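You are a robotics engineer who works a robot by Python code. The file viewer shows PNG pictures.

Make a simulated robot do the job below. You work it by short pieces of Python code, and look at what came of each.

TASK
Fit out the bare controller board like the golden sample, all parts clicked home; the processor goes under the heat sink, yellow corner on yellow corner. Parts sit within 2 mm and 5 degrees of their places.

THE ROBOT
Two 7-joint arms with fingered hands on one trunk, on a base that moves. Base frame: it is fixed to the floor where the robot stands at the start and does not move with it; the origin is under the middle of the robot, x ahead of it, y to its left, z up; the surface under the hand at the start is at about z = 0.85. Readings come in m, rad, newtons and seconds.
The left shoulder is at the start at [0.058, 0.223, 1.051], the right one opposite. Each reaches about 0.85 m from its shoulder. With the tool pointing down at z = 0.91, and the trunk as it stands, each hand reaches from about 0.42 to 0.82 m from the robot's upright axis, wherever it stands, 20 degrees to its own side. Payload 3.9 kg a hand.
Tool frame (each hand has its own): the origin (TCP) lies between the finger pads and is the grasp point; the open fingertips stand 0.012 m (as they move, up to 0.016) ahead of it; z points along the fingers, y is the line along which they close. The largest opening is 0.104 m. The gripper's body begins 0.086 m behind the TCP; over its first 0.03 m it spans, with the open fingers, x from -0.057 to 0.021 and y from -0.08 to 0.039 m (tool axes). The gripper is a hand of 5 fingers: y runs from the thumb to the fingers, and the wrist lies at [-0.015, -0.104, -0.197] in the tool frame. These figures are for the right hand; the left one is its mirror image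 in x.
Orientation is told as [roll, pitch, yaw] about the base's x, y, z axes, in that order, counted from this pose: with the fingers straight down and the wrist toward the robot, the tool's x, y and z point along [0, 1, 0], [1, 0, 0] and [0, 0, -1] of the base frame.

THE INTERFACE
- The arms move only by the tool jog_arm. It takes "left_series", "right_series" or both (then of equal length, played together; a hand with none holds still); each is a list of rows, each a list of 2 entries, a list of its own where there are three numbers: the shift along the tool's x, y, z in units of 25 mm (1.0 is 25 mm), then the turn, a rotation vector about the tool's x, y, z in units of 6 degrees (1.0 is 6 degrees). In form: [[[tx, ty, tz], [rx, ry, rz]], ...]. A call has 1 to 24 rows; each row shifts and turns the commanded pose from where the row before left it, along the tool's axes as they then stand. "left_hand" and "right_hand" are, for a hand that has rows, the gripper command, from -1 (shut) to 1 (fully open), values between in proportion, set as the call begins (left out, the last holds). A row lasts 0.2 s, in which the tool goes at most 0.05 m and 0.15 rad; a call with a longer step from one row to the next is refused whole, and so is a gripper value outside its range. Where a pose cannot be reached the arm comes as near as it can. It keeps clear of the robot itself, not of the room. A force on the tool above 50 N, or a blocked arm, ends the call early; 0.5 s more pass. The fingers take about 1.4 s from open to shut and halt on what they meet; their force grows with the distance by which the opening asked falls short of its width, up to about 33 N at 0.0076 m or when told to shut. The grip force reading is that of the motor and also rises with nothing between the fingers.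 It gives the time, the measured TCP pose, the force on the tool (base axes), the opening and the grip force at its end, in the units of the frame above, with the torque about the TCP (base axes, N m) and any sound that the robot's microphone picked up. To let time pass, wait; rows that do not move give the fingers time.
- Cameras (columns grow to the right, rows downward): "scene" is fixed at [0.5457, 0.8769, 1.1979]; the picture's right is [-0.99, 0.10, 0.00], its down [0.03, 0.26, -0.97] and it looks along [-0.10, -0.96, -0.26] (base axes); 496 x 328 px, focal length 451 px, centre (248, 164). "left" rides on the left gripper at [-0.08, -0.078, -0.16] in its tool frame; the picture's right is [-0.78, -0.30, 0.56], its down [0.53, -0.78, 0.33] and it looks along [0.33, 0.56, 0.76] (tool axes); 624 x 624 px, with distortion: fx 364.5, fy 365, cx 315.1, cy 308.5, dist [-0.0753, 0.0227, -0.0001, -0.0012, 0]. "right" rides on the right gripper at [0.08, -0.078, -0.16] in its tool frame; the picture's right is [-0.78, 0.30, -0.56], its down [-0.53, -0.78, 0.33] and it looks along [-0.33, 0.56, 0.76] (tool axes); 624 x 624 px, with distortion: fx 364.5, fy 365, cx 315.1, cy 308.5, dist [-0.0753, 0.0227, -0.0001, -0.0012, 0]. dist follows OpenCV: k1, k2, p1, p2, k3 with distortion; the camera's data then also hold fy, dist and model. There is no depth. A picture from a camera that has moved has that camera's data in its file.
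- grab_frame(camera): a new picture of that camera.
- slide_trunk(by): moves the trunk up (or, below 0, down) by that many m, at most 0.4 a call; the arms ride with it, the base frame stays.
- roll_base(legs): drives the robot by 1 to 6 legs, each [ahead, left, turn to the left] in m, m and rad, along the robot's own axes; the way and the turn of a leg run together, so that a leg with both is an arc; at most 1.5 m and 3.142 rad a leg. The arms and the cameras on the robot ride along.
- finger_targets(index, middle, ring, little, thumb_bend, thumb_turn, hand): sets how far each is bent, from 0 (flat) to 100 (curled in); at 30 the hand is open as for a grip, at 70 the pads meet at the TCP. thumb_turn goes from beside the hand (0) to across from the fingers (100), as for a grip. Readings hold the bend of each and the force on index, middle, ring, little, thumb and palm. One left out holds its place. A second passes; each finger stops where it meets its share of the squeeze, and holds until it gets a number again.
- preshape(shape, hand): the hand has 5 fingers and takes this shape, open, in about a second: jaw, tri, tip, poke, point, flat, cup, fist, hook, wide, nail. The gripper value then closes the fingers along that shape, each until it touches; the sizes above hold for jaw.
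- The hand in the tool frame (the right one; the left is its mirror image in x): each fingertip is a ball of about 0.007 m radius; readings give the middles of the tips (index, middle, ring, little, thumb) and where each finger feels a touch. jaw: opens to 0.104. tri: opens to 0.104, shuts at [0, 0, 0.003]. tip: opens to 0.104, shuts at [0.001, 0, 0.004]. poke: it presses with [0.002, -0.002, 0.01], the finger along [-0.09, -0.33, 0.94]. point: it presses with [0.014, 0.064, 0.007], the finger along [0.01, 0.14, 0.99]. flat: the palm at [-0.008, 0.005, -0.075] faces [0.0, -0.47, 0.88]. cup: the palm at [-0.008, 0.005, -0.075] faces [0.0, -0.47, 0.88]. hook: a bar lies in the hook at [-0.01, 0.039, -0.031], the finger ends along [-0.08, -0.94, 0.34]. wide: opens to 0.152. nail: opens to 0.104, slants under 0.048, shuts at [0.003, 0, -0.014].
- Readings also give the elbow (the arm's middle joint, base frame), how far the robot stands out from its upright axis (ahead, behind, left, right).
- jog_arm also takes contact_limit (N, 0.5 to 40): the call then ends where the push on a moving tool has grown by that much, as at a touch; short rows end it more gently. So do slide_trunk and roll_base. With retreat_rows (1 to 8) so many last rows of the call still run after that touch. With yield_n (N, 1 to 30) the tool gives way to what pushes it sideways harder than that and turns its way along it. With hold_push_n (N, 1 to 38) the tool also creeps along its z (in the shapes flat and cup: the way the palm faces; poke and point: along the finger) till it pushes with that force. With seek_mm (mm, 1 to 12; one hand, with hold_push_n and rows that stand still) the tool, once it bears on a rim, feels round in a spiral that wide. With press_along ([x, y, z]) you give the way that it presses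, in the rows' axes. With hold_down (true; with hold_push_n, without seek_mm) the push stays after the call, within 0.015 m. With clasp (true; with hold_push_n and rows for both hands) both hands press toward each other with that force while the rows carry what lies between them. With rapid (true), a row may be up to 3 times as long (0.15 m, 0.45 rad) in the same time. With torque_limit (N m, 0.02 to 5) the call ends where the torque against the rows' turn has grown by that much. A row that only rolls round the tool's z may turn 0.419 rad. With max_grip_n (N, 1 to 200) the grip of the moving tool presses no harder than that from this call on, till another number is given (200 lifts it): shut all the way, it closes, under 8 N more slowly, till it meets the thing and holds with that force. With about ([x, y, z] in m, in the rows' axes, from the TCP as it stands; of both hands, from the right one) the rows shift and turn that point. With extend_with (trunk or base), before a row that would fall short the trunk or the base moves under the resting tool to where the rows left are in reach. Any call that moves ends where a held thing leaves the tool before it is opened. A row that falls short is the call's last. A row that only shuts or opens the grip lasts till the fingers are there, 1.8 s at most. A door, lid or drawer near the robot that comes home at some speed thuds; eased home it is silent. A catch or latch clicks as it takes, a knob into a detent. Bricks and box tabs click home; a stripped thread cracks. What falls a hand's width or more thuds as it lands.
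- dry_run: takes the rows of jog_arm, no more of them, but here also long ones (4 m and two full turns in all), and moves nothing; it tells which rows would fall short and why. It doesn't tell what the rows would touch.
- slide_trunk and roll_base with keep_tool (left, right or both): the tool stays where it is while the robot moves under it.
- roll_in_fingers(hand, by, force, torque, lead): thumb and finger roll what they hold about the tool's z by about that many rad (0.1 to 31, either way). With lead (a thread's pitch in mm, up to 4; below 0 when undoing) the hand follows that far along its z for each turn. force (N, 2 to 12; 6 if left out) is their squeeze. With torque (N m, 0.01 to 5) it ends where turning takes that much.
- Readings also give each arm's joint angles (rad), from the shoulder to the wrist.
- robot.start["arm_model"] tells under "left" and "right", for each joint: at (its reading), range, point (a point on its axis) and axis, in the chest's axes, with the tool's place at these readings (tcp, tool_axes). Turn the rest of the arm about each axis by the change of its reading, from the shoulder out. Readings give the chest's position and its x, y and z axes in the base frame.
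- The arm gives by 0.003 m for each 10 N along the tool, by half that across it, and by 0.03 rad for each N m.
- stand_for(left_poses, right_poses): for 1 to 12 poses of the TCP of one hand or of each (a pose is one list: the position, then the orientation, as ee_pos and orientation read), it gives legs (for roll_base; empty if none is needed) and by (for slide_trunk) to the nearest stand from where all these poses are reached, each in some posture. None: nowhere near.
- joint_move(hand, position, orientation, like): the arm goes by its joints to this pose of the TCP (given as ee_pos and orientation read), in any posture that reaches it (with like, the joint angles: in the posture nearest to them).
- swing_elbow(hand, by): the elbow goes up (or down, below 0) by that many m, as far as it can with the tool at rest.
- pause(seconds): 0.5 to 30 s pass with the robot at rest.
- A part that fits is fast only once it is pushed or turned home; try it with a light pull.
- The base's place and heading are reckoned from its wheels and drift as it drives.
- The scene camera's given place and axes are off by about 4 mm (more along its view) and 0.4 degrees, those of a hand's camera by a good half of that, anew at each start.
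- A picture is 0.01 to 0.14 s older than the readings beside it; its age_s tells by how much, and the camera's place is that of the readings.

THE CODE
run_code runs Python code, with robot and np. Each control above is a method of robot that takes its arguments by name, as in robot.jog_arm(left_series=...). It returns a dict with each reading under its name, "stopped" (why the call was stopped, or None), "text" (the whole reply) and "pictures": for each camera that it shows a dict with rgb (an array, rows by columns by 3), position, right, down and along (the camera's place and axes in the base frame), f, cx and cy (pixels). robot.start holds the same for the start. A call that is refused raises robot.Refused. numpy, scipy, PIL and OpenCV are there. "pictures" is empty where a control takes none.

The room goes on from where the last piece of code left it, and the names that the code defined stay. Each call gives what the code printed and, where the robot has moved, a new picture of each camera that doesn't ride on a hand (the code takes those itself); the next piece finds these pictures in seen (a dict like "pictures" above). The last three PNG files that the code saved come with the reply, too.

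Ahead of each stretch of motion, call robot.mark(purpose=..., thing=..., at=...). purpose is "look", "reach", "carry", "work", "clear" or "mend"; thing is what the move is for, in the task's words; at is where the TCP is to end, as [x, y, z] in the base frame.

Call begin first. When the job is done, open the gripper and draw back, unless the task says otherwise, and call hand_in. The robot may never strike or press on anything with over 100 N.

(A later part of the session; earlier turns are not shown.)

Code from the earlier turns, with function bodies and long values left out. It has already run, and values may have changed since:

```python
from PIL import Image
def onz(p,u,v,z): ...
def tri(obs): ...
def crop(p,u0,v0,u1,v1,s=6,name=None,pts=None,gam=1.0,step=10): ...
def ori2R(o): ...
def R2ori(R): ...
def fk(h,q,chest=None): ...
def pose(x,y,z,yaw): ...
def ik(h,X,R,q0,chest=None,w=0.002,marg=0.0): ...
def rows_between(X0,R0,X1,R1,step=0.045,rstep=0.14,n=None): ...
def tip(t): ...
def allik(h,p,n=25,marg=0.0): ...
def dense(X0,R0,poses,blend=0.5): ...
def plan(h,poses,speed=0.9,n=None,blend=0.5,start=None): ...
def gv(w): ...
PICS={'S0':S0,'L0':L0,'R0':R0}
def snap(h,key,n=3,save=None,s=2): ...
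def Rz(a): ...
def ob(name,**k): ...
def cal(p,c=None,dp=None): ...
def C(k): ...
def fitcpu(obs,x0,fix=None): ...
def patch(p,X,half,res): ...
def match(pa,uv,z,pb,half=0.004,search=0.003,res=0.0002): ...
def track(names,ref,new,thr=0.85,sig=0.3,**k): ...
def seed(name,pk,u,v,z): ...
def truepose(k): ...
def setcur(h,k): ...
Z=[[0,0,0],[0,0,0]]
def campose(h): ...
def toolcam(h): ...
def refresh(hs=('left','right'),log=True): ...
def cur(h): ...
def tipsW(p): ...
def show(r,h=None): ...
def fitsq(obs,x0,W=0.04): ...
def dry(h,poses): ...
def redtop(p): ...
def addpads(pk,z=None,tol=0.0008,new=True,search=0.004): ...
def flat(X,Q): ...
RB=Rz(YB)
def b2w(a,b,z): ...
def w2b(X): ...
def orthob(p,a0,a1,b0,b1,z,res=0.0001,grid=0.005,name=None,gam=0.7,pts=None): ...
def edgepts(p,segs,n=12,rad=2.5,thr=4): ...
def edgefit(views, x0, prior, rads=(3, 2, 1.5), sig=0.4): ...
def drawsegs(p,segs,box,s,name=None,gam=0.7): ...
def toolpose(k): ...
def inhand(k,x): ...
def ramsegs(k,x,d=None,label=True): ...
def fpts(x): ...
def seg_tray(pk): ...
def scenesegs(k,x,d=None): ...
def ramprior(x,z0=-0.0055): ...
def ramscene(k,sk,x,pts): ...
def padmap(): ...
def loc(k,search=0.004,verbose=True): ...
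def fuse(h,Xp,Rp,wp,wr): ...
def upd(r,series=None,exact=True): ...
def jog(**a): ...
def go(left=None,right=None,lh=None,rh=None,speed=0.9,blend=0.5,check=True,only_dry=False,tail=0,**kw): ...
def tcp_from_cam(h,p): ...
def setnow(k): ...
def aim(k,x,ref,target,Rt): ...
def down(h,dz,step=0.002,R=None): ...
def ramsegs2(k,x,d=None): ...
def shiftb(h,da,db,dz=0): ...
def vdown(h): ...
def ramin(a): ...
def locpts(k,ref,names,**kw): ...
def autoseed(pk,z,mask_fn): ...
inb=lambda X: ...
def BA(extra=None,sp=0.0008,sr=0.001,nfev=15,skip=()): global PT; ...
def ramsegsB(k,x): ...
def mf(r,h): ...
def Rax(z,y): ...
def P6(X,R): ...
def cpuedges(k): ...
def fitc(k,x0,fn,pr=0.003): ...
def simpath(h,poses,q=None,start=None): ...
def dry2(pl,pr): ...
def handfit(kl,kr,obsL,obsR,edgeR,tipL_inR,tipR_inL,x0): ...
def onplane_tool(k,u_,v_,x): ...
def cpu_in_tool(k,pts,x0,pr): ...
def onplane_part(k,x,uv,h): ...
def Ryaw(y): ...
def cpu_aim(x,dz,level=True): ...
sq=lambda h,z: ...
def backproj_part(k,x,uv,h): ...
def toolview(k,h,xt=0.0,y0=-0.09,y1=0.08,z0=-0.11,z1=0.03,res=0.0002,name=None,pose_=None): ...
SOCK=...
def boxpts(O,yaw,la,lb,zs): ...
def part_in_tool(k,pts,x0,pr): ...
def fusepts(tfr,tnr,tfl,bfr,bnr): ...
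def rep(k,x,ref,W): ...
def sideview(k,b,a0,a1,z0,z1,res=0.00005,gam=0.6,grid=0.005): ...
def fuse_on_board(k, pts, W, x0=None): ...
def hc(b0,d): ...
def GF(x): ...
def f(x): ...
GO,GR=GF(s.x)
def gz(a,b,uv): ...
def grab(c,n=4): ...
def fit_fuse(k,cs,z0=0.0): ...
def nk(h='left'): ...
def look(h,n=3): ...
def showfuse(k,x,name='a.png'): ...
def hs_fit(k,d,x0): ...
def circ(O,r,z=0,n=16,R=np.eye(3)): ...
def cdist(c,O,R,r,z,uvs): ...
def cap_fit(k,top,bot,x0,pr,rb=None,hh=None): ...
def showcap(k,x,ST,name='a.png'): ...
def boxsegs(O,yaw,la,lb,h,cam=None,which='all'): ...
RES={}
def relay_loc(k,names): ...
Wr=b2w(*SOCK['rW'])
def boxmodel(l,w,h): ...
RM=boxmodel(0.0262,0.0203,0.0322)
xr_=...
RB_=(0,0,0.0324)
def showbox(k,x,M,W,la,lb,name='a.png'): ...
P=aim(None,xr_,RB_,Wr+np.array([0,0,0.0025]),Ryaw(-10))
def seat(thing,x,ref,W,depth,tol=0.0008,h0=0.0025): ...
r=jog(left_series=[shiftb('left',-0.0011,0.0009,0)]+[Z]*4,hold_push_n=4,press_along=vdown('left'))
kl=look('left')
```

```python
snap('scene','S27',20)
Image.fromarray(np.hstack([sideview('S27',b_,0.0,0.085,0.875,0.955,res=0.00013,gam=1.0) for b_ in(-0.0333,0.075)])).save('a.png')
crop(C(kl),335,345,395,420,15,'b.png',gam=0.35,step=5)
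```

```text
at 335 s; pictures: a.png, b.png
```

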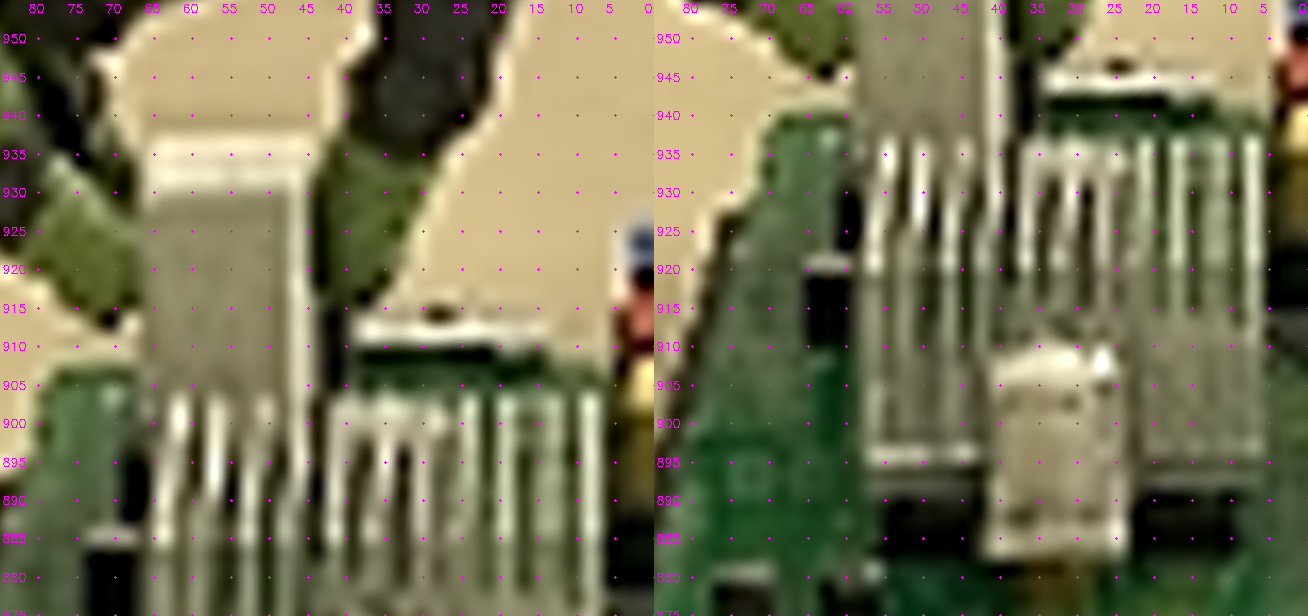

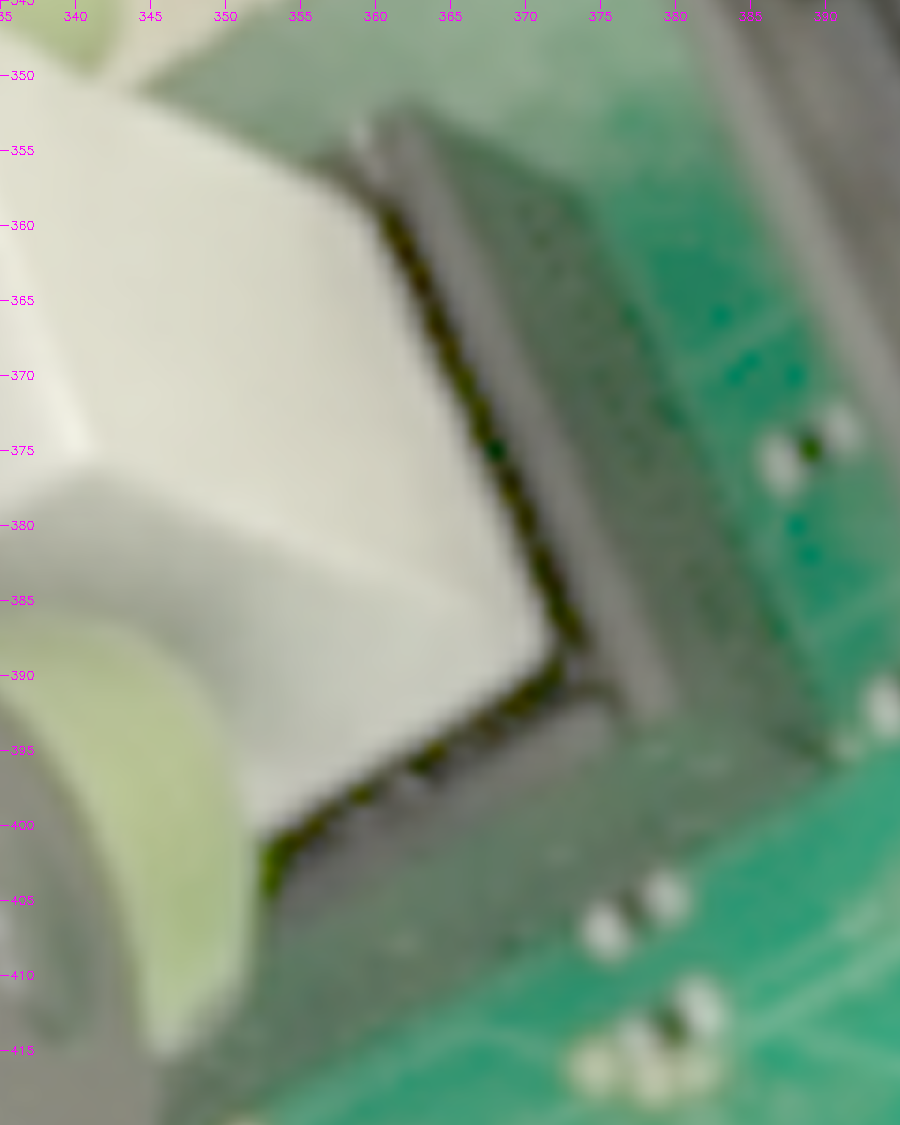

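```python
r=jog(left_series=[shiftb('left',-0.0012,0.0003,0)]+[Z]*6,hold_push_n=7,press_along=vdown('left')); show(r,'left')
kl=look('left'); d=rep(kl,xr_,RB_,Wr)
showbox(kl,xr_,RM,Wr,0.0279,0.0339)
```

```text
stopped: None t 336.3
left pos [432.3 -85.4 922.2] ori [  0.71  -1.57 -11.45] F [-1.0, -0.7, 4.1] M [0.01, -0.02, 0.01] w 0.0164 gf 10.3 ff [4.5, 5.3, 0.0, 0.1, 10.5, 0.0]
   left_mean force : [-0.62, -0.69, 5.29]
   left_touch : [[-0.0095, 0.0097, 0.004], [0.0095, 0.0091, 0.0035], None, None, [-0.0003, -0.0108, 0.0029]]
loc L75 40 of 52 shift [0.9 1.3 0. ] dp [-1.2 -2.5  1.2  1.8  0.   0.2] rms px 0.13
tip rel. target (a,b,z) [ 0.04 -0.36  0.96] ori [  0.   -0.3 -10. ]
at 336 s; pictures: scene, a.png
```

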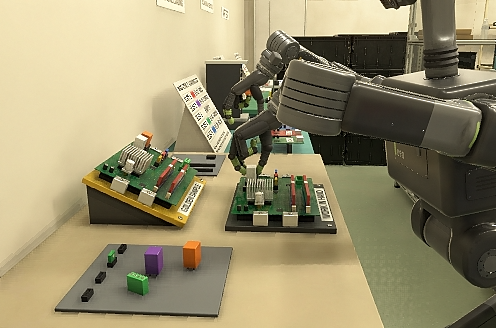

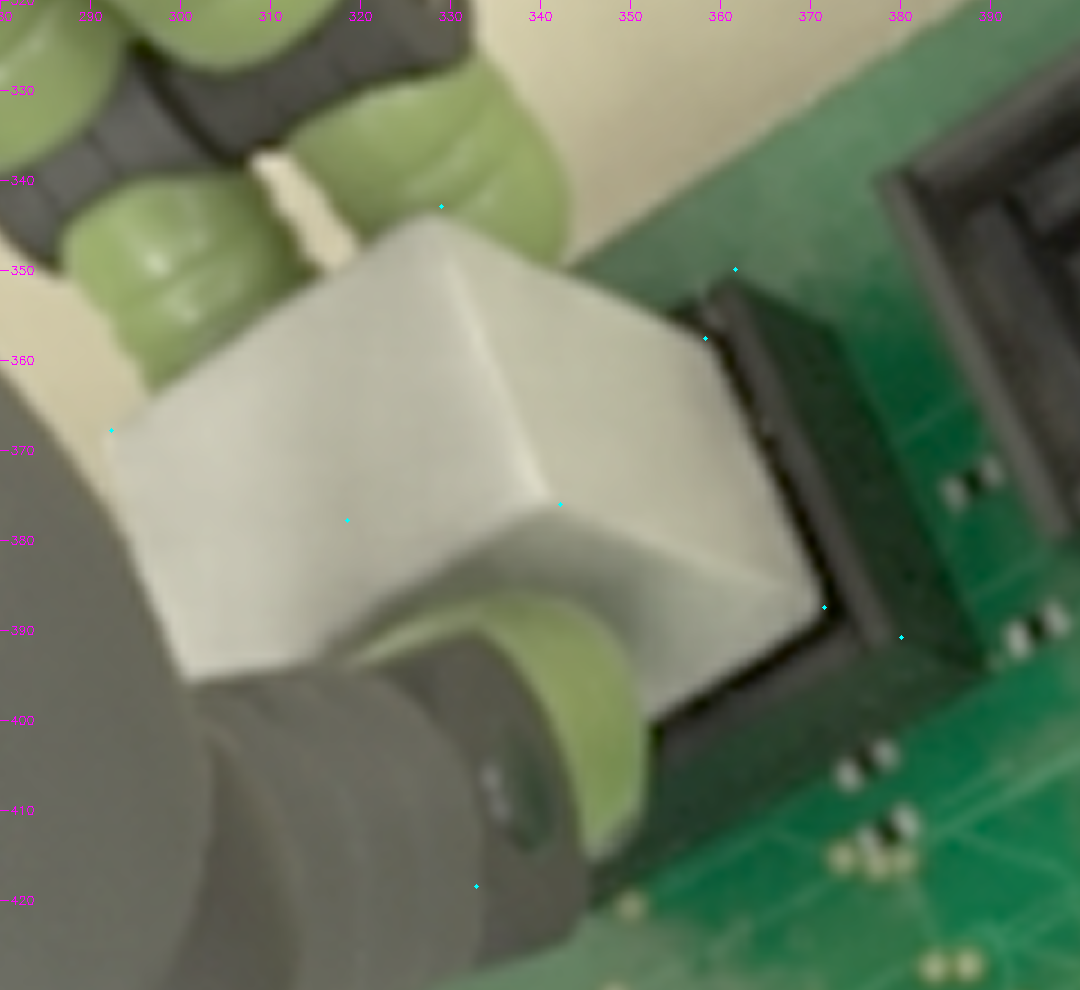

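```python
r=jog(left_series=[Z]*12,max_grip_n=14,hold_push_n=14,press_along=vdown('left')); show(r,'left')
kl=look('left'); d=rep(kl,xr_,RB_,Wr)
showbox(kl,xr_,RM,Wr,0.0279,0.0339)
```

```text
stopped: None t 338.9
left pos [432.2 -86.  918.9] ori [  0.63  -1.87 -11.41] F [-2.1, -0.9, 14.7] M [0.01, 0.04, 0.01] w 0.0163 gf 14.0 ff [7.0, 7.5, 0.0, 0.0, 15.5, 0.1]
   left_mean force : [-1.14, -0.69, 11.93]
   left_touch : [[-0.0072, 0.0096, 0.0031], [0.01, 0.0088, 0.0042], None, None, [0.0013, -0.0121, 0.0033]]
loc L76 38 of 53 shift [0.9 0.6 0. ] dp [-1.4 -2.   2.   0.8  0.1  0. ] rms px 0.14
tip rel. target (a,b,z) [-0.03 -0.62 -2.23] ori [ -0.1  -0.7 -10. ]
at 339 s; pictures: scene, a.png
```

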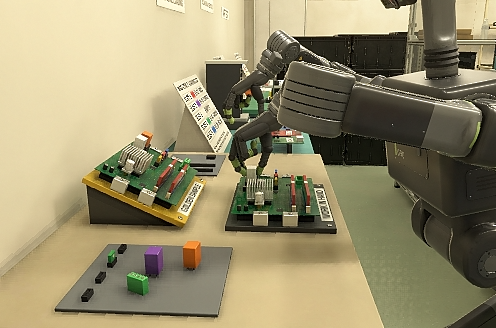

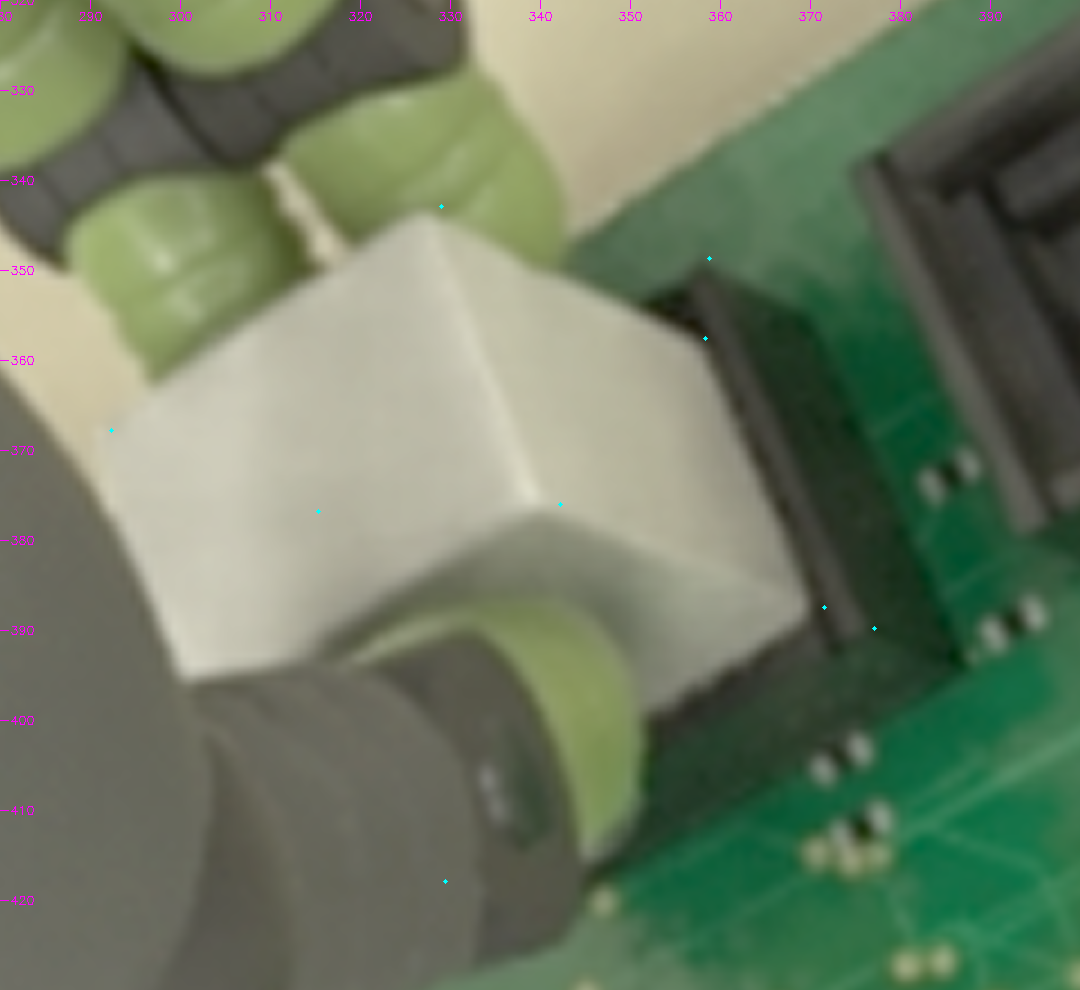

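```python
crop(PICS['L56'],210,0,400,160,6,'a.png',gam=1.0)
crop(PICS['R150'],440,125,570,270,7,'b.png',gam=0.8)
```

```text
at 339 s; pictures: a.png, b.png
```

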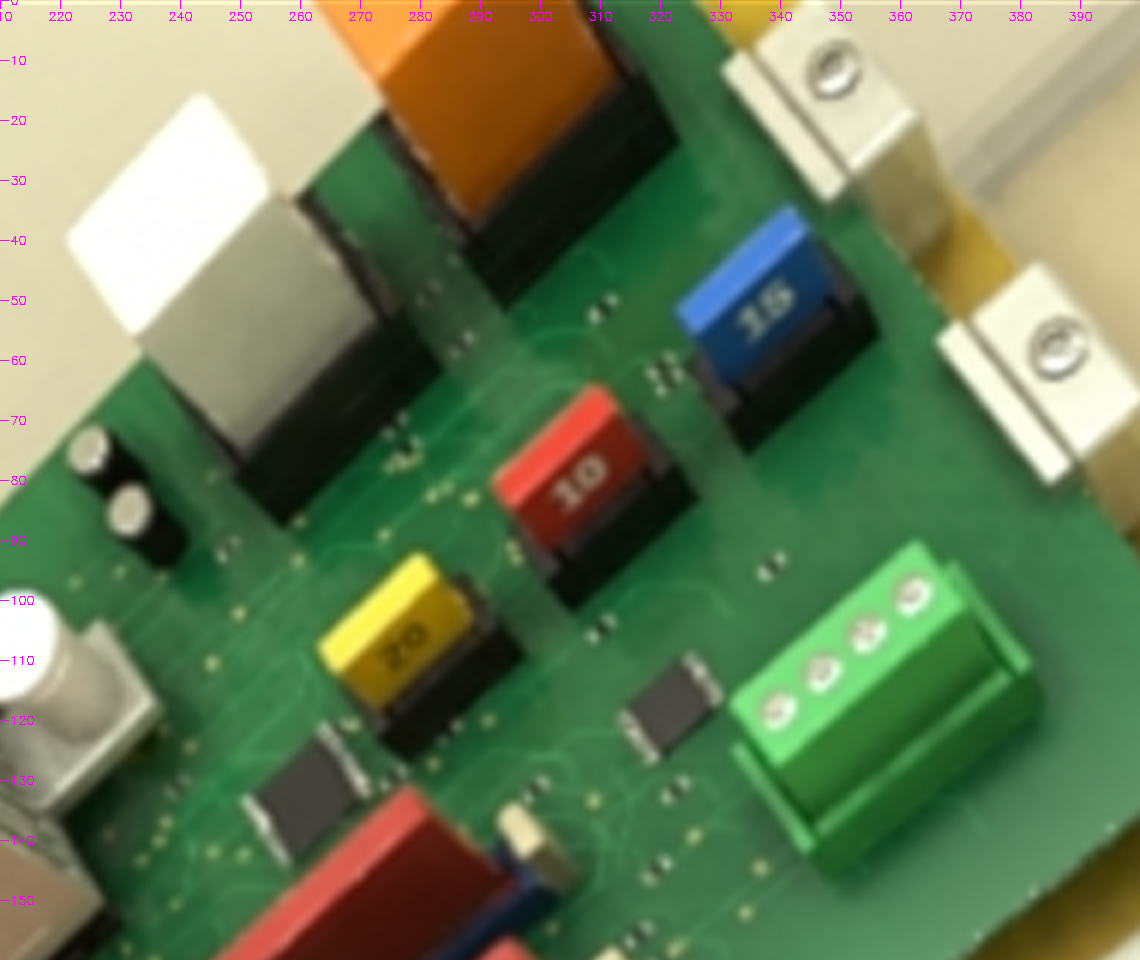

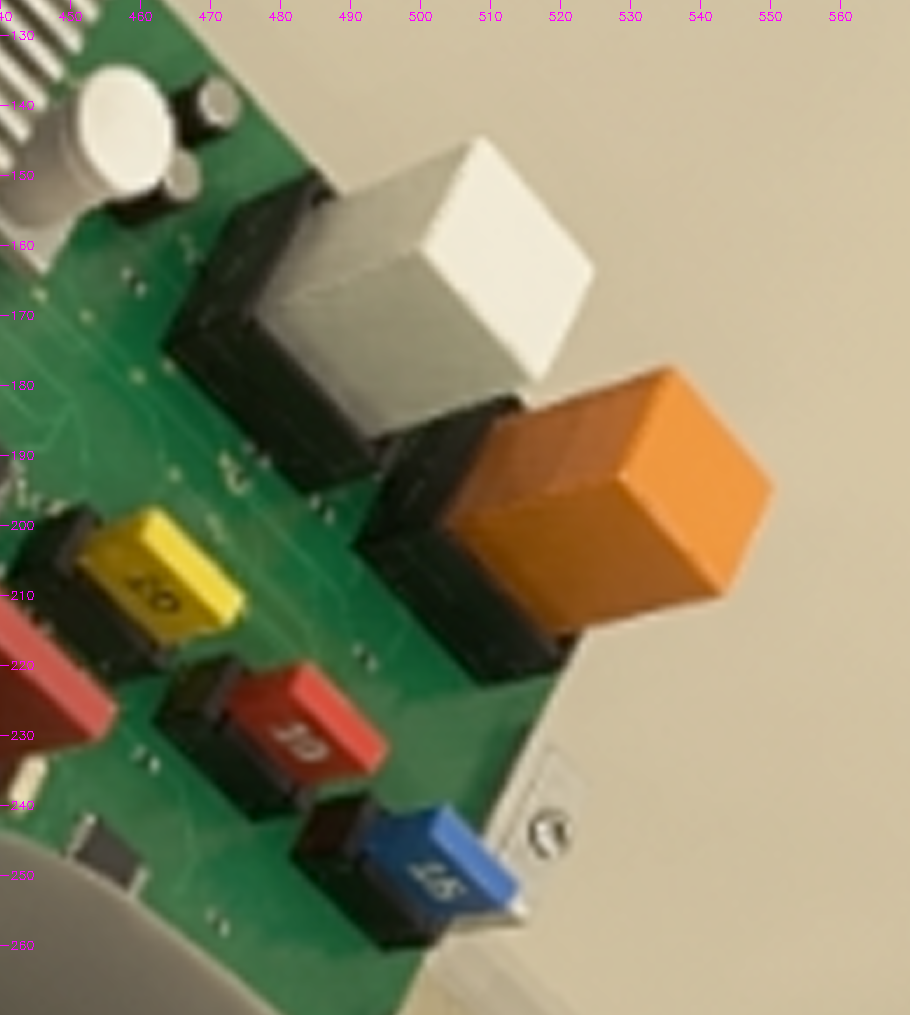

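```python
def gtri(a,b):
    X,e=tri([(C('L56'),*a),(C('R150'),*b)]); return np.round(GR.T@(X-GO)*1000,1),np.round(np.abs(np.array(e)).max(),1)
print('relay top'); 
for a,b in (((221.0,39.5),(508.7,144.0)),((243.3,15.3),(525.3,163.5)),((255.5,32.0),(517.0,180.0)),((232.5,56.5),(500.3,160.3))): print(gtri(a,b))
print('socket bottom near-left',gtri((257.3,88.5),(463.0,174.0)),'near-right',gtri((283.8,61.8),(483.5,195.5)))
print('yellow top',gtri((263.0,108.0),(462.3,197.5)),gtri((279.8,92.0),(475.0,210.3)),'holder bottom NR',gtri((297.3,108.8),(456.5,222.3)))
print('red top',gtri((292.0,80.5),(483.8,219.3)),gtri((309.8,63.8),(495.5,231.5)),'holder bottom NL',gtri((305.3,102.0),(461.8,228.0)))
print('cap top',gtri((213.7,108.0),(457.5,143.5)))
c=C('L56')
for i,j,uv in((1,1,(331.5,117.0)),(1,-1,(362.7,90.0)),(-1,-1,(371.0,100.3)),(-1,1,(340.0,127.7))): print('term',gz(-0.055+i*0.006,-0.0833+j*0.0148,np.array(uv)))
for i,j,uv in((-1,1,(344.7,142.0)),(-1,-1,(382.3,110.5)),(1,-1,(368.8,93.5))): print('term socket',gz(-0.055+i*0.0096,-0.0833+j*0.0185,np.array(uv)))
```

```text
relay top
(array([ 64. , -33.1,  42.5]), np.float64(0.1))
(array([ 63.3, -59.2,  43.2]), np.float64(0.1))
(array([ 42.9, -59.4,  42.7]), np.float64(0.1))
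(array([ 43.4, -33.1,  42.3]), np.float64(0.4))
socket bottom near-left (array([ 40.1, -29.4,   0.9]), np.float64(0.4)) near-right (array([ 40. , -62.5,   1.4]), np.float64(0.2))
yellow top (array([  0.7, -27.7,  23.9]), np.float64(0.1)) (array([  1.1, -46.6,  23.6]), np.float64(0.1)) holder bottom NR (array([ -6.3, -48.8,   1.7]), np.float64(0.1))
red top (array([  0.9, -60. ,  23.8]), np.float64(0.2)) (array([  1. , -78.8,  23.6]), np.float64(0.1)) holder bottom NL (array([ -6.4, -57.7,   1.3]), np.float64(0.0))
cap top (array([31.5,  7.4, 30.9]), np.float64(0.5))
term (np.float64(24.0), [-0.0, 0.0])
term (np.float64(24.2), [-0.5, 0.2])
term (np.float64(25.7), [-0.7, 0.3])
term (np.float64(24.2), [-0.6, 0.5])
term socket (np.float64(9.0), [-0.7, 0.6])
term socket (np.float64(9.7), [-0.7, 0.3])
term socket (np.float64(9.2), [-0.3, 0.1])
at 339 s; pictures: none, as the robot has not moved
```

```python
r=jog(left_series=[shiftb('left',-0.0008,0,0)]+[Z]*11,max_grip_n=20,hold_push_n=20,press_along=vdown('left')); show(r,'left')
kl=look('left'); d=rep(kl,xr_,RB_,Wr)
crop(C(kl),275,320,395,430,9,'a.png',gam=0.6,pts=boxpts(Wr,-10,0.0203,0.0262,[0.0268]))
```

```text
stopped: None t 341.5
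left pos [430.9 -85.5 913.9] ori [  0.59  -2.07 -11.4 ] F [-0.3, -1.1, 21.1] M [0.02, 0.03, 0.01] w 0.0163 gf 20.4 ff [10.9, 12.7, 0.0, 0.0, 23.4, 0.1]
   left_mean force : [0.22, -1.19, 17.48]
   left_touch : [[-0.0091, 0.0105, 0.0029], [0.0088, 0.0095, 0.0026], None, None, [-0.0007, -0.0105, 0.003]]
   heard : snap
loc L77 36 of 47 shift [0.6 1.1 0. ] dp [-0.7 -2.2  0.8  1.9 -0.1  1.1] rms px 0.15
tip rel. target (a,b,z) [-0.51 -0.55 -6.98] ori [ -0.   -0.9 -10. ]
at 342 s; pictures: scene, a.png
```

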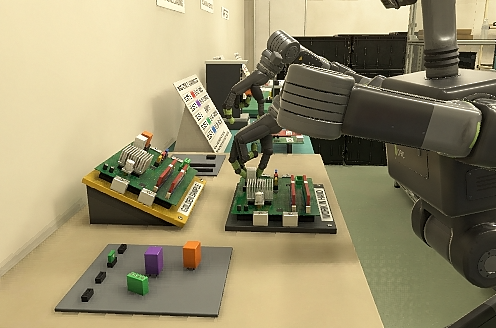

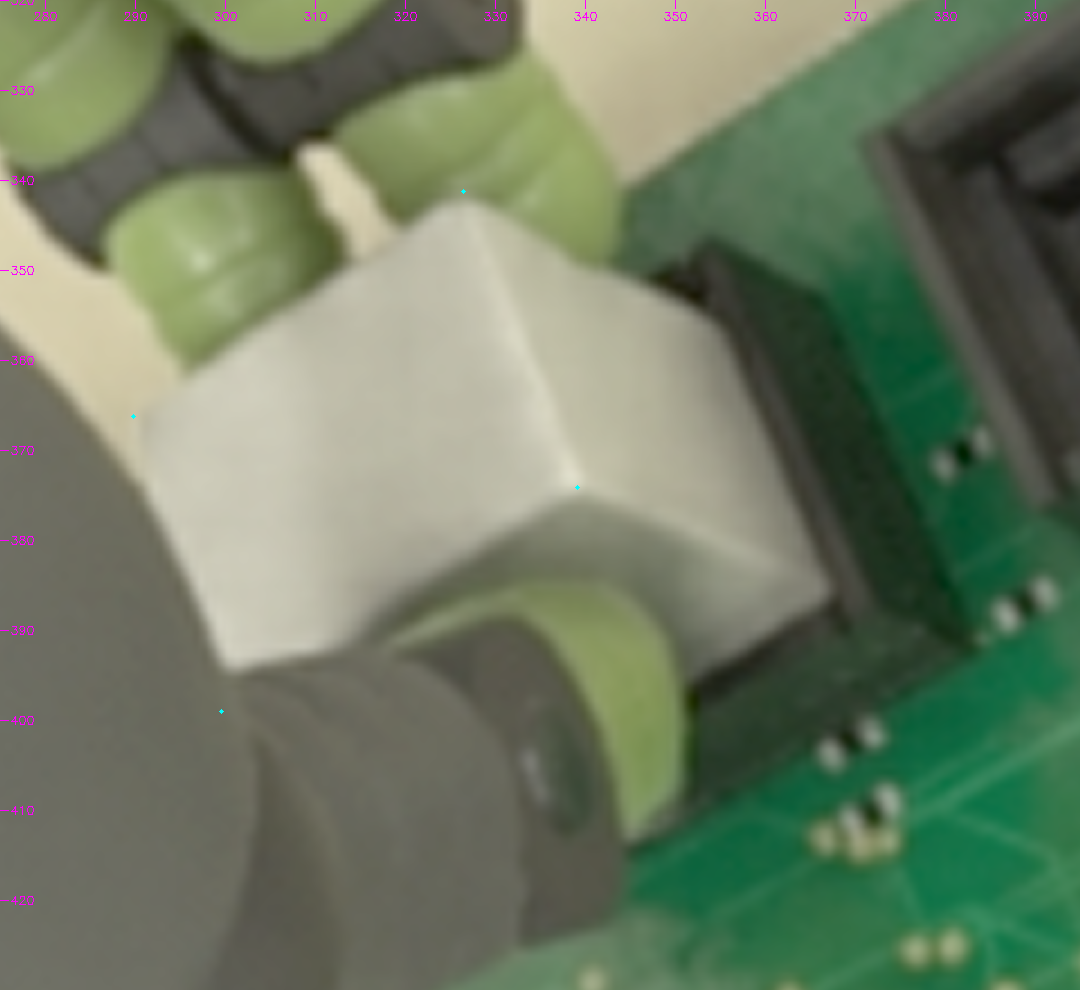

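```python
r=jog(left_series=down('left',-0.0125,0.0045)+[Z,Z]); show(r,'left')
OR_=RES['orange'][:3]; yo=np.rad2deg(RES['orange'][3])
if 'heard' not in r:
    robot.mark(purpose='reach',thing='orange relay',at=[round(OR_[0],4),round(OR_[1],4),0.92])
    X,R=cur('left')
    path=[pose(X[0],X[1],0.95,-11),pose(X[0]+0.012,X[1]+0.05,0.962,-11),pose(0.50,0.14,0.96,-15),pose(OR_[0]-0.004,OR_[1]-0.008,0.945,yo),pose(OR_[0],OR_[1],0.92,yo)]
    rows=[Z,Z]+plan('left',path,0.85)
    t=robot.dry_run(left_series=rows)['text']; print(len(rows),t[:30])
    if 'every row' in t:
        r=jog(left_series=rows,left_hand=gv(0.033)); show(r,'left')
        kl=nk(); snap('left',kl,4); relay_loc(kl,['orange','term'])
        S=sum([boxsegs(RES[n][:3],np.rad2deg(RES[n][3]),*RES[n][4:],C(kl)['position']) for n in('orange','term')],[])
        drawsegs(C(kl),S,np.array((260,280,460,480)),5,'a.png',gam=1.0)
        X,R=toolpose(kl); print(R.T@(OR_-X)*1000)
```

```text
stopped: None t 342.6
left pos [430.9 -84.6 916.6] ori [  0.84  -1.38 -11.19] F [1.7, -3.3, -2.7] M [-0.02, -0.04, -0.01] w 0.0152 gf 19.5 ff [9.4, 10.7, 0.0, 0.0, 17.9, 0.0]
   left_mean force : [1.08, -3.38, -1.71]
   left_touch : [[-0.0089, 0.0105, 0.0045], [0.0088, 0.0098, 0.0041], None, None, [-0.0001, -0.0091, 0.0025]]
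13 every row is in reach
left fin
stopped: None t 347.8
left pos [561.2 229.  919.7] ori [ -0.13  -0.21 -17.93] F [-0.5, 0.2, -0.1] M [0.01, -0.02, 0.02] w 0.0332 gf 0.0 ff [0.1, 0.0, 0.0, 0.0, 0.0, 0.0]
shift [0.4 0.5 0.3] 1.25
[ 2.2704 -0.1    25.7792]
at 348 s; pictures: scene, a.png
```

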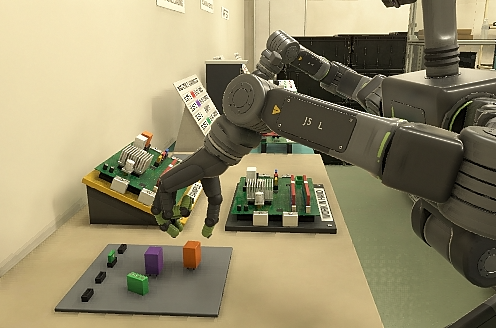

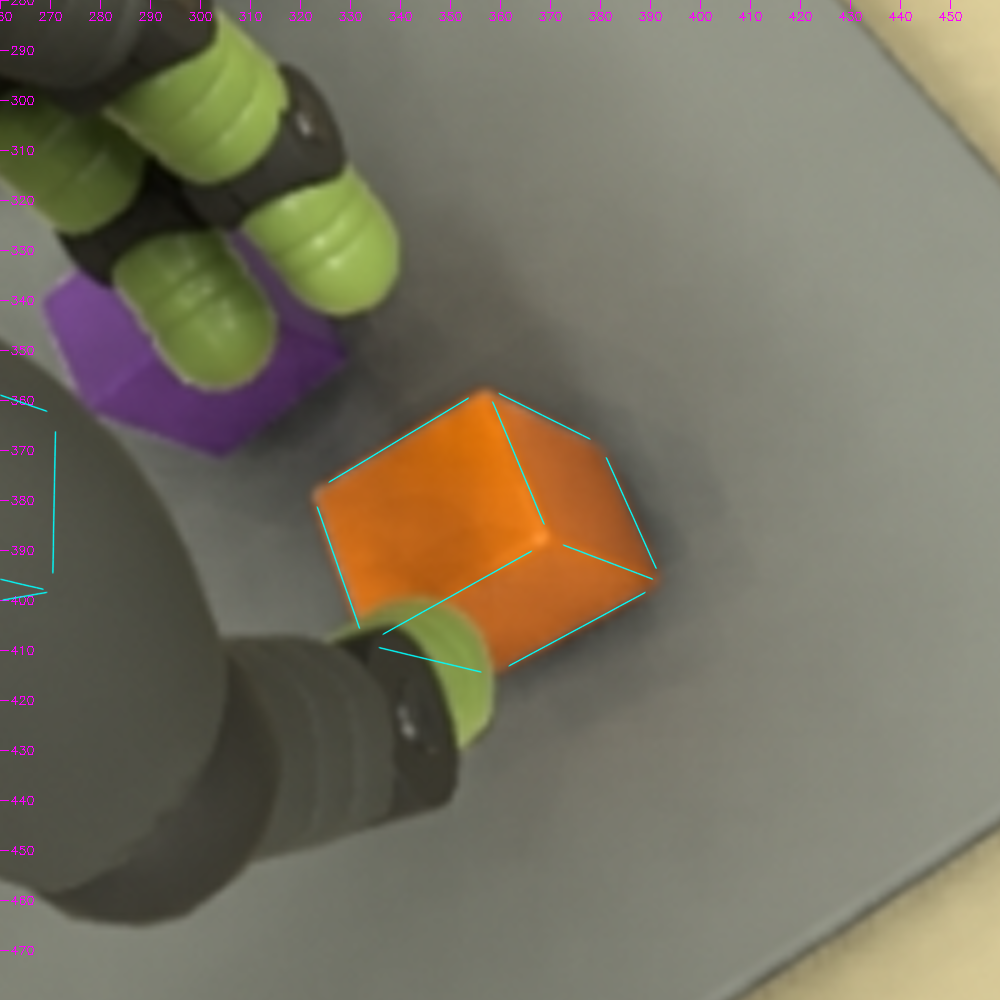

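```python
Rt=Ryaw(yo)
T=OR_-Rt@np.array([0.001,0.001,-0.006]); T0=T+np.array([0,0,0.02])
robot.mark(purpose='reach',thing='orange relay',at=np.round(T,4).tolist())
r=jog(left_series=plan('left',[pose(*T0,yo),pose(*T,yo)],0.25),left_hand=gv(0.028),contact_limit=4,max_grip_n=10); show(r,'left')
kl=nk(); snap('left',kl,3); relay_loc(kl,['orange']); X,R=toolpose(kl); e=R.T@(OR_-X); print(e*1000)
if not r['stopped'] and np.abs(e[:2]).max()<0.003:
    r=jog(left_series=[[[(e[0]-0.0005)*0.7/0.025,e[1]*0.7/0.025,0],[0,0,0]]],left_hand=-1,max_grip_n=10); show(r,'left'); print(r['left_fingertips'])
    kl=nk(); snap('left',kl,3)
crop(PICS[kl],250,300,390,430,8,'a.png',gam=0.8)
```

```text
stopped: None t 349.6
left pos [560.3 229.8 888. ] ori [ -0.1    0.19 -17.83] F [-0.4, -0.4, 0.5] M [-0.04, 0.03, 0.04] w 0.0287 gf 0.0 ff [0.0, 0.1, 0.1, 0.0, 0.0, 0.0]
shift [ 0.4  0.6 -0.7] 1.35
[ 0.1331  1.4072 -6.6337]
stopped: None t 350.2
left pos [561.  229.9 887.8] ori [ -0.22   0.43 -17.91] F [0.6, -0.4, 0.3] M [0.01, 0.0, -0.03] w 0.0199 gf 0.1 ff [0.6, 0.8, 0.0, 0.1, 1.2, 0.1]
   left_touch : [[-0.0089, 0.01, 0.0042], [0.0089, 0.0096, 0.0035], None, None, [0.0001, -0.0106, 0.0029]]
[[-0.0089, 0.0174, 0.0036], [0.0092, 0.0163, 0.0044], [0.0246, -0.0075, -0.0552], [0.037, -0.008, -0.0615], [0.0006, -0.0175, 0.0031]]
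at 350 s; pictures: scene, a.png
```

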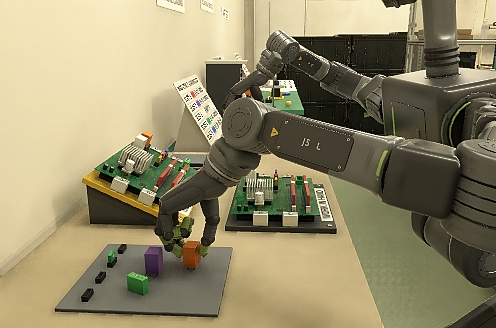

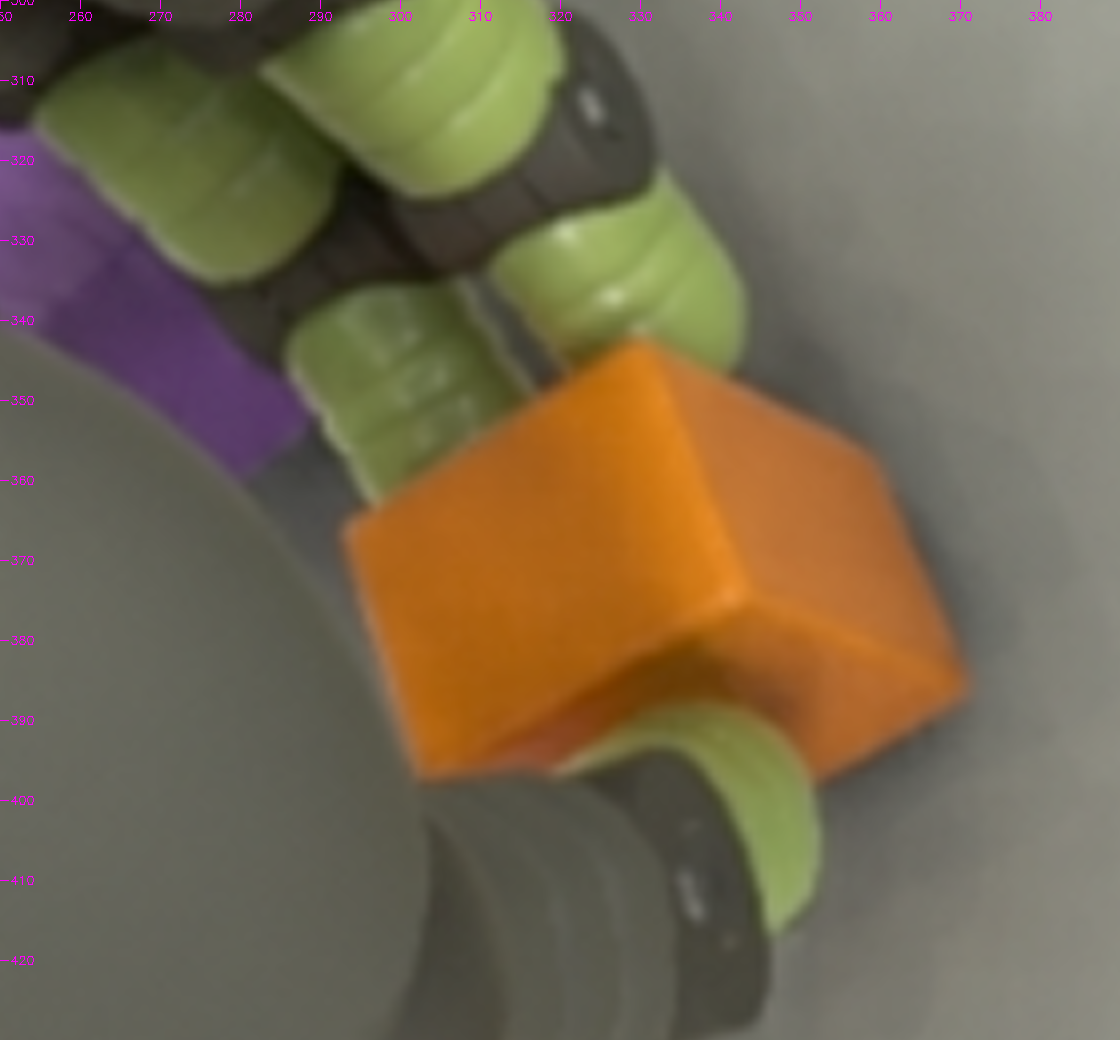

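```python
r=jog(left_series=[Z],left_hand=-1,max_grip_n=10); show(r,'left')
if r['left_gripper_force']>8:
    Wr=b2w(*SOCK['rO'])
    X,R=cur('left'); T=Wr+RB@np.array([-0.0005,-0.001,0.037])
    robot.mark(purpose='carry',thing='orange relay',at=np.round(T,4).tolist())
    path=[pose(X[0]-0.002,X[1],0.935,yo),pose(0.52,0.17,0.968,-16),pose(0.455,0.03,0.975,-12),pose(T[0]+0.001,T[1]+0.006,0.97,-10),pose(*T,-10)]
    r=go(left=path,speed=0.8)
    kl=look('left',4)
    crop(C(kl),280,320,410,440,8,'a.png',gam=0.7,pts=boxpts(Wr,-10,0.0279,0.0339,[0]))
```

```text
stopped: None t 351.0
left pos [561.1 230.  887.8] ori [ -0.23   0.44 -17.9 ] F [0.3, -1.1, -0.3] M [0.01, -0.02, -0.03] w 0.0177 gf 9.8 ff [4.8, 4.6, 0.0, 0.1, 9.4, 0.0]
   left_mean force : [-0.19, -0.14, 0.04]
   left_touch : [[-0.0093, 0.011, 0.0036], [0.0081, 0.0111, 0.0038], None, None, [0.0002, -0.01, 0.0032]]
stopped: None t 354.0
left pos [ 424.7 -131.3  928.3] ori [ 0.22 -0.51 -9.97] F [0.4, 0.1, 0.0] M [-0.01, -0.01, 0.01] w 0.0174 gf 10.3 ff [4.4, 4.7, 0.0, 0.1, 8.9, 0.0]
   left_touch : [[-0.0086, 0.0108, 0.0038], [0.0078, 0.0098, 0.0039], None, None, [0.0002, -0.0111, 0.0029]]
loc L81 28 of 39 shift [1.  0.3 0. ] dp [-1.4 -1.4  1.   1.   0.1 -0.3] rms px 0.21
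at 354 s; pictures: scene, a.png
```

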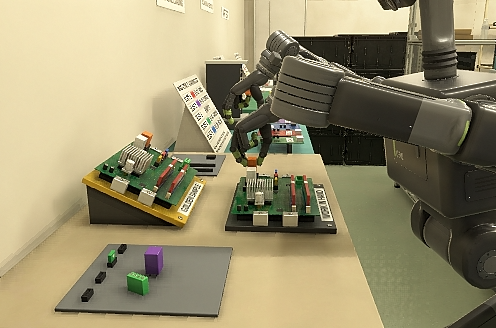

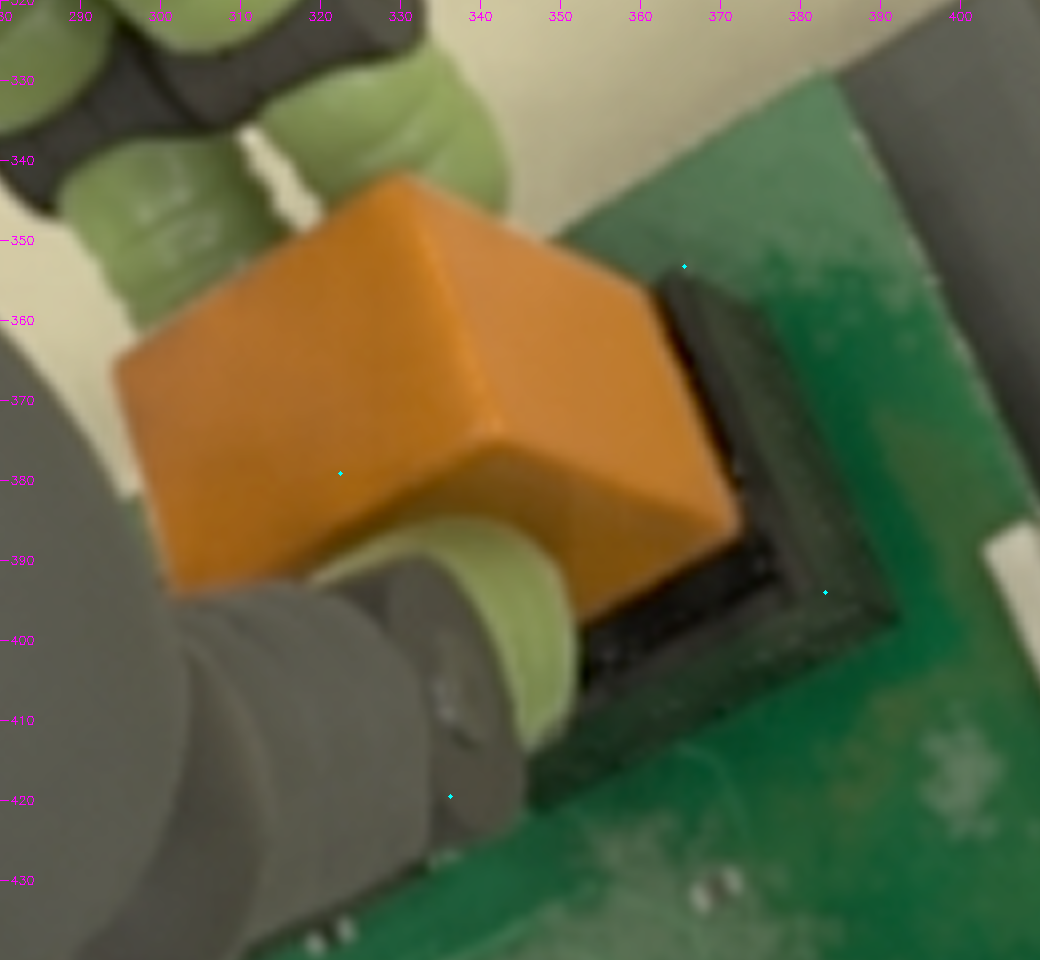

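```python
xr_=part_in_tool(kl,list(zip(RM,[(330.3,341.0),(342.7,374.3),(293.2,365.3),(360.3,356.5),(373.0,386.0)])),np.array([0.001,0.0003,-0.0065,0,0,0]),np.array([.002,.0006,.001,.05,.05,.05]))
Wt=Wr+RB@np.array([-0.0003,0.0002,0])
rep(kl,xr_,RB_,Wt)
kl,d=seat('orange relay',xr_,RB_,Wt,0.004,h0=0.0045)
showbox(kl,xr_,RM,Wr,0.0279,0.0339)
```

```text
L81 [ 0.6  0.4 -6.8] [ 1.9 -1.3 -0.4] sd [0.3 0.3 0.6] [0.4 0.4 0.4] res [-0.1 -0.1  0.1 -0.1  0.6  0.3 -0.2 -0.8 -0.3  0.8 -0.2  0.2 -0.3  0.7 -0.5 -0.1]
tip rel. target (a,b,z) [ 0.12 -3.16  7.98] ori [-1.   1.4 -9.5]
stopped: None t 354.8
left pos [ 423.3 -129.5  926.1] ori [  1.29  -1.84 -10.47] F [-0.7, 0.3, -0.1] M [0.0, 0.02, 0.03] w 0.0174 gf 9.5 ff [4.3, 4.6, 0.0, 0.0, 9.3, 0.0]
   left_touch : [[-0.0085, 0.0101, 0.0029], [0.0078, 0.0107, 0.0032], None, None, [0.0002, -0.0111, 0.003]]
loc L82 30 of 36 shift [-0.2  1.4  0. ] dp [-0.2 -2.3  0.9  0.4 -0.4  0.1] rms px 0.21
tip rel. target (a,b,z) [-0.35 -0.32  4.84] ori [ -0.1   0.2 -10.1]
stopped: stopped in row 5 (left hand): the force on the tool changed by as much as was asked; the commanded pose now lies on the row's line, as far along as the tool got t 356.4
left pos [ 424.4 -129.2  923.3] ori [  1.16  -1.78 -10.55] F [-1.2, -0.2, 0.3] M [0.01, 0.0, 0.02] w 0.0175 gf 9.8 ff [3.8, 4.8, 0.0, 0.1, 9.4, 0.0]
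   left_touch : [[-0.0096, 0.011, 0.0032], [0.0093, 0.0097, 0.0031], None, None, [-0.0001, -0.0108, 0.0028]]
   stopped in row 5 (left hand) : the force on the tool changed by as much as was asked; the commanded pose now lies on the row's line, as far along as the tool got
loc L83 31 of 42 shift [ 1.3 -0.8  0. ] dp [-1.8 -1.1  1.4  1.6 -0.   0.6] rms px 0.18
tip rel. target (a,b,z) [ 0.22 -0.66  3.13] ori [ -0.2   0.2 -10.1]
at 356 s; pictures: scene, a.png
```

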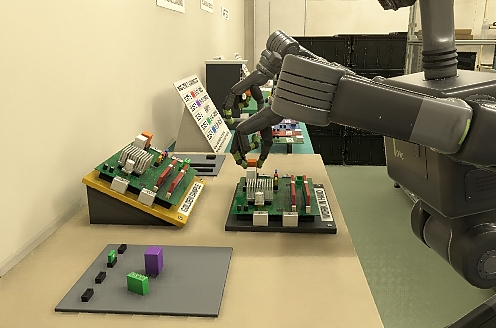

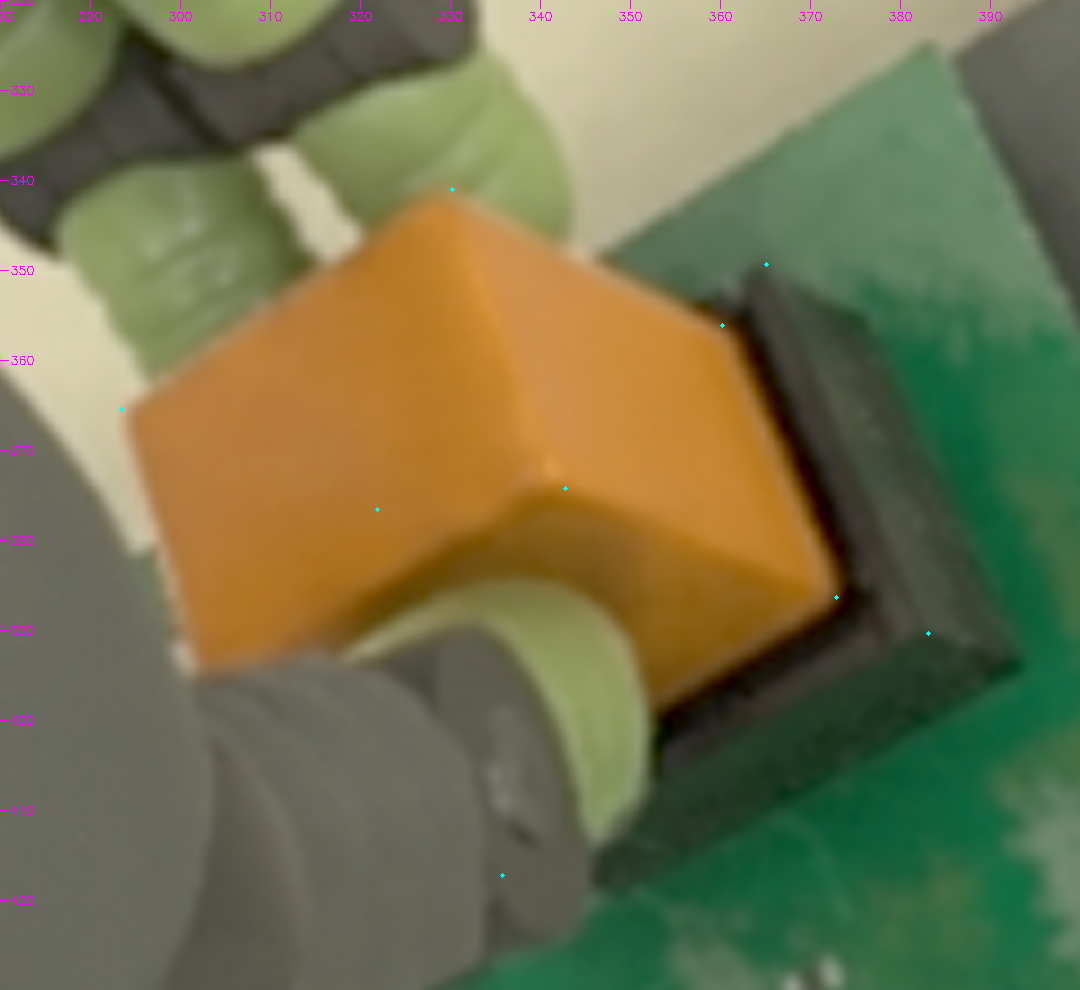

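```python
r=jog(left_series=[shiftb('left',-0.0008,0.0005,0)]+[Z]*14,max_grip_n=20,hold_push_n=20,press_along=vdown('left')); show(r,'left')
kl=look('left'); d=rep(kl,xr_,RB_,Wr)
crop(C(kl),275,320,395,430,9,'a.png',gam=0.6,pts=boxpts(Wr,-10,0.0203,0.0262,[0.0268]))
```

```text
stopped: None t 359.5
left pos [ 424.6 -129.2  914.2] ori [  0.83  -2.38 -10.41] F [-1.3, 0.2, 19.4] M [-0.01, 0.06, 0.04] w 0.0178 gf 19.8 ff [10.2, 11.1, 0.0, 0.0, 23.5, 0.1]
   left_mean force : [-1.57, -0.73, 16.15]
   left_touch : [[-0.0095, 0.0102, 0.0027], [0.0077, 0.0097, 0.0025], None, None, [-0.0003, -0.0121, 0.0018]]
   heard : snap
loc L84 33 of 41 shift [2.3 0.9 0. ] dp [-2.3 -1.7  0.2  1.5  0.2  0.8] rms px 0.25
tip rel. target (a,b,z) [-0.63 -0.99 -6.42] ori [ -0.4  -0.5 -10. ]
at 360 s; pictures: scene, a.png
```

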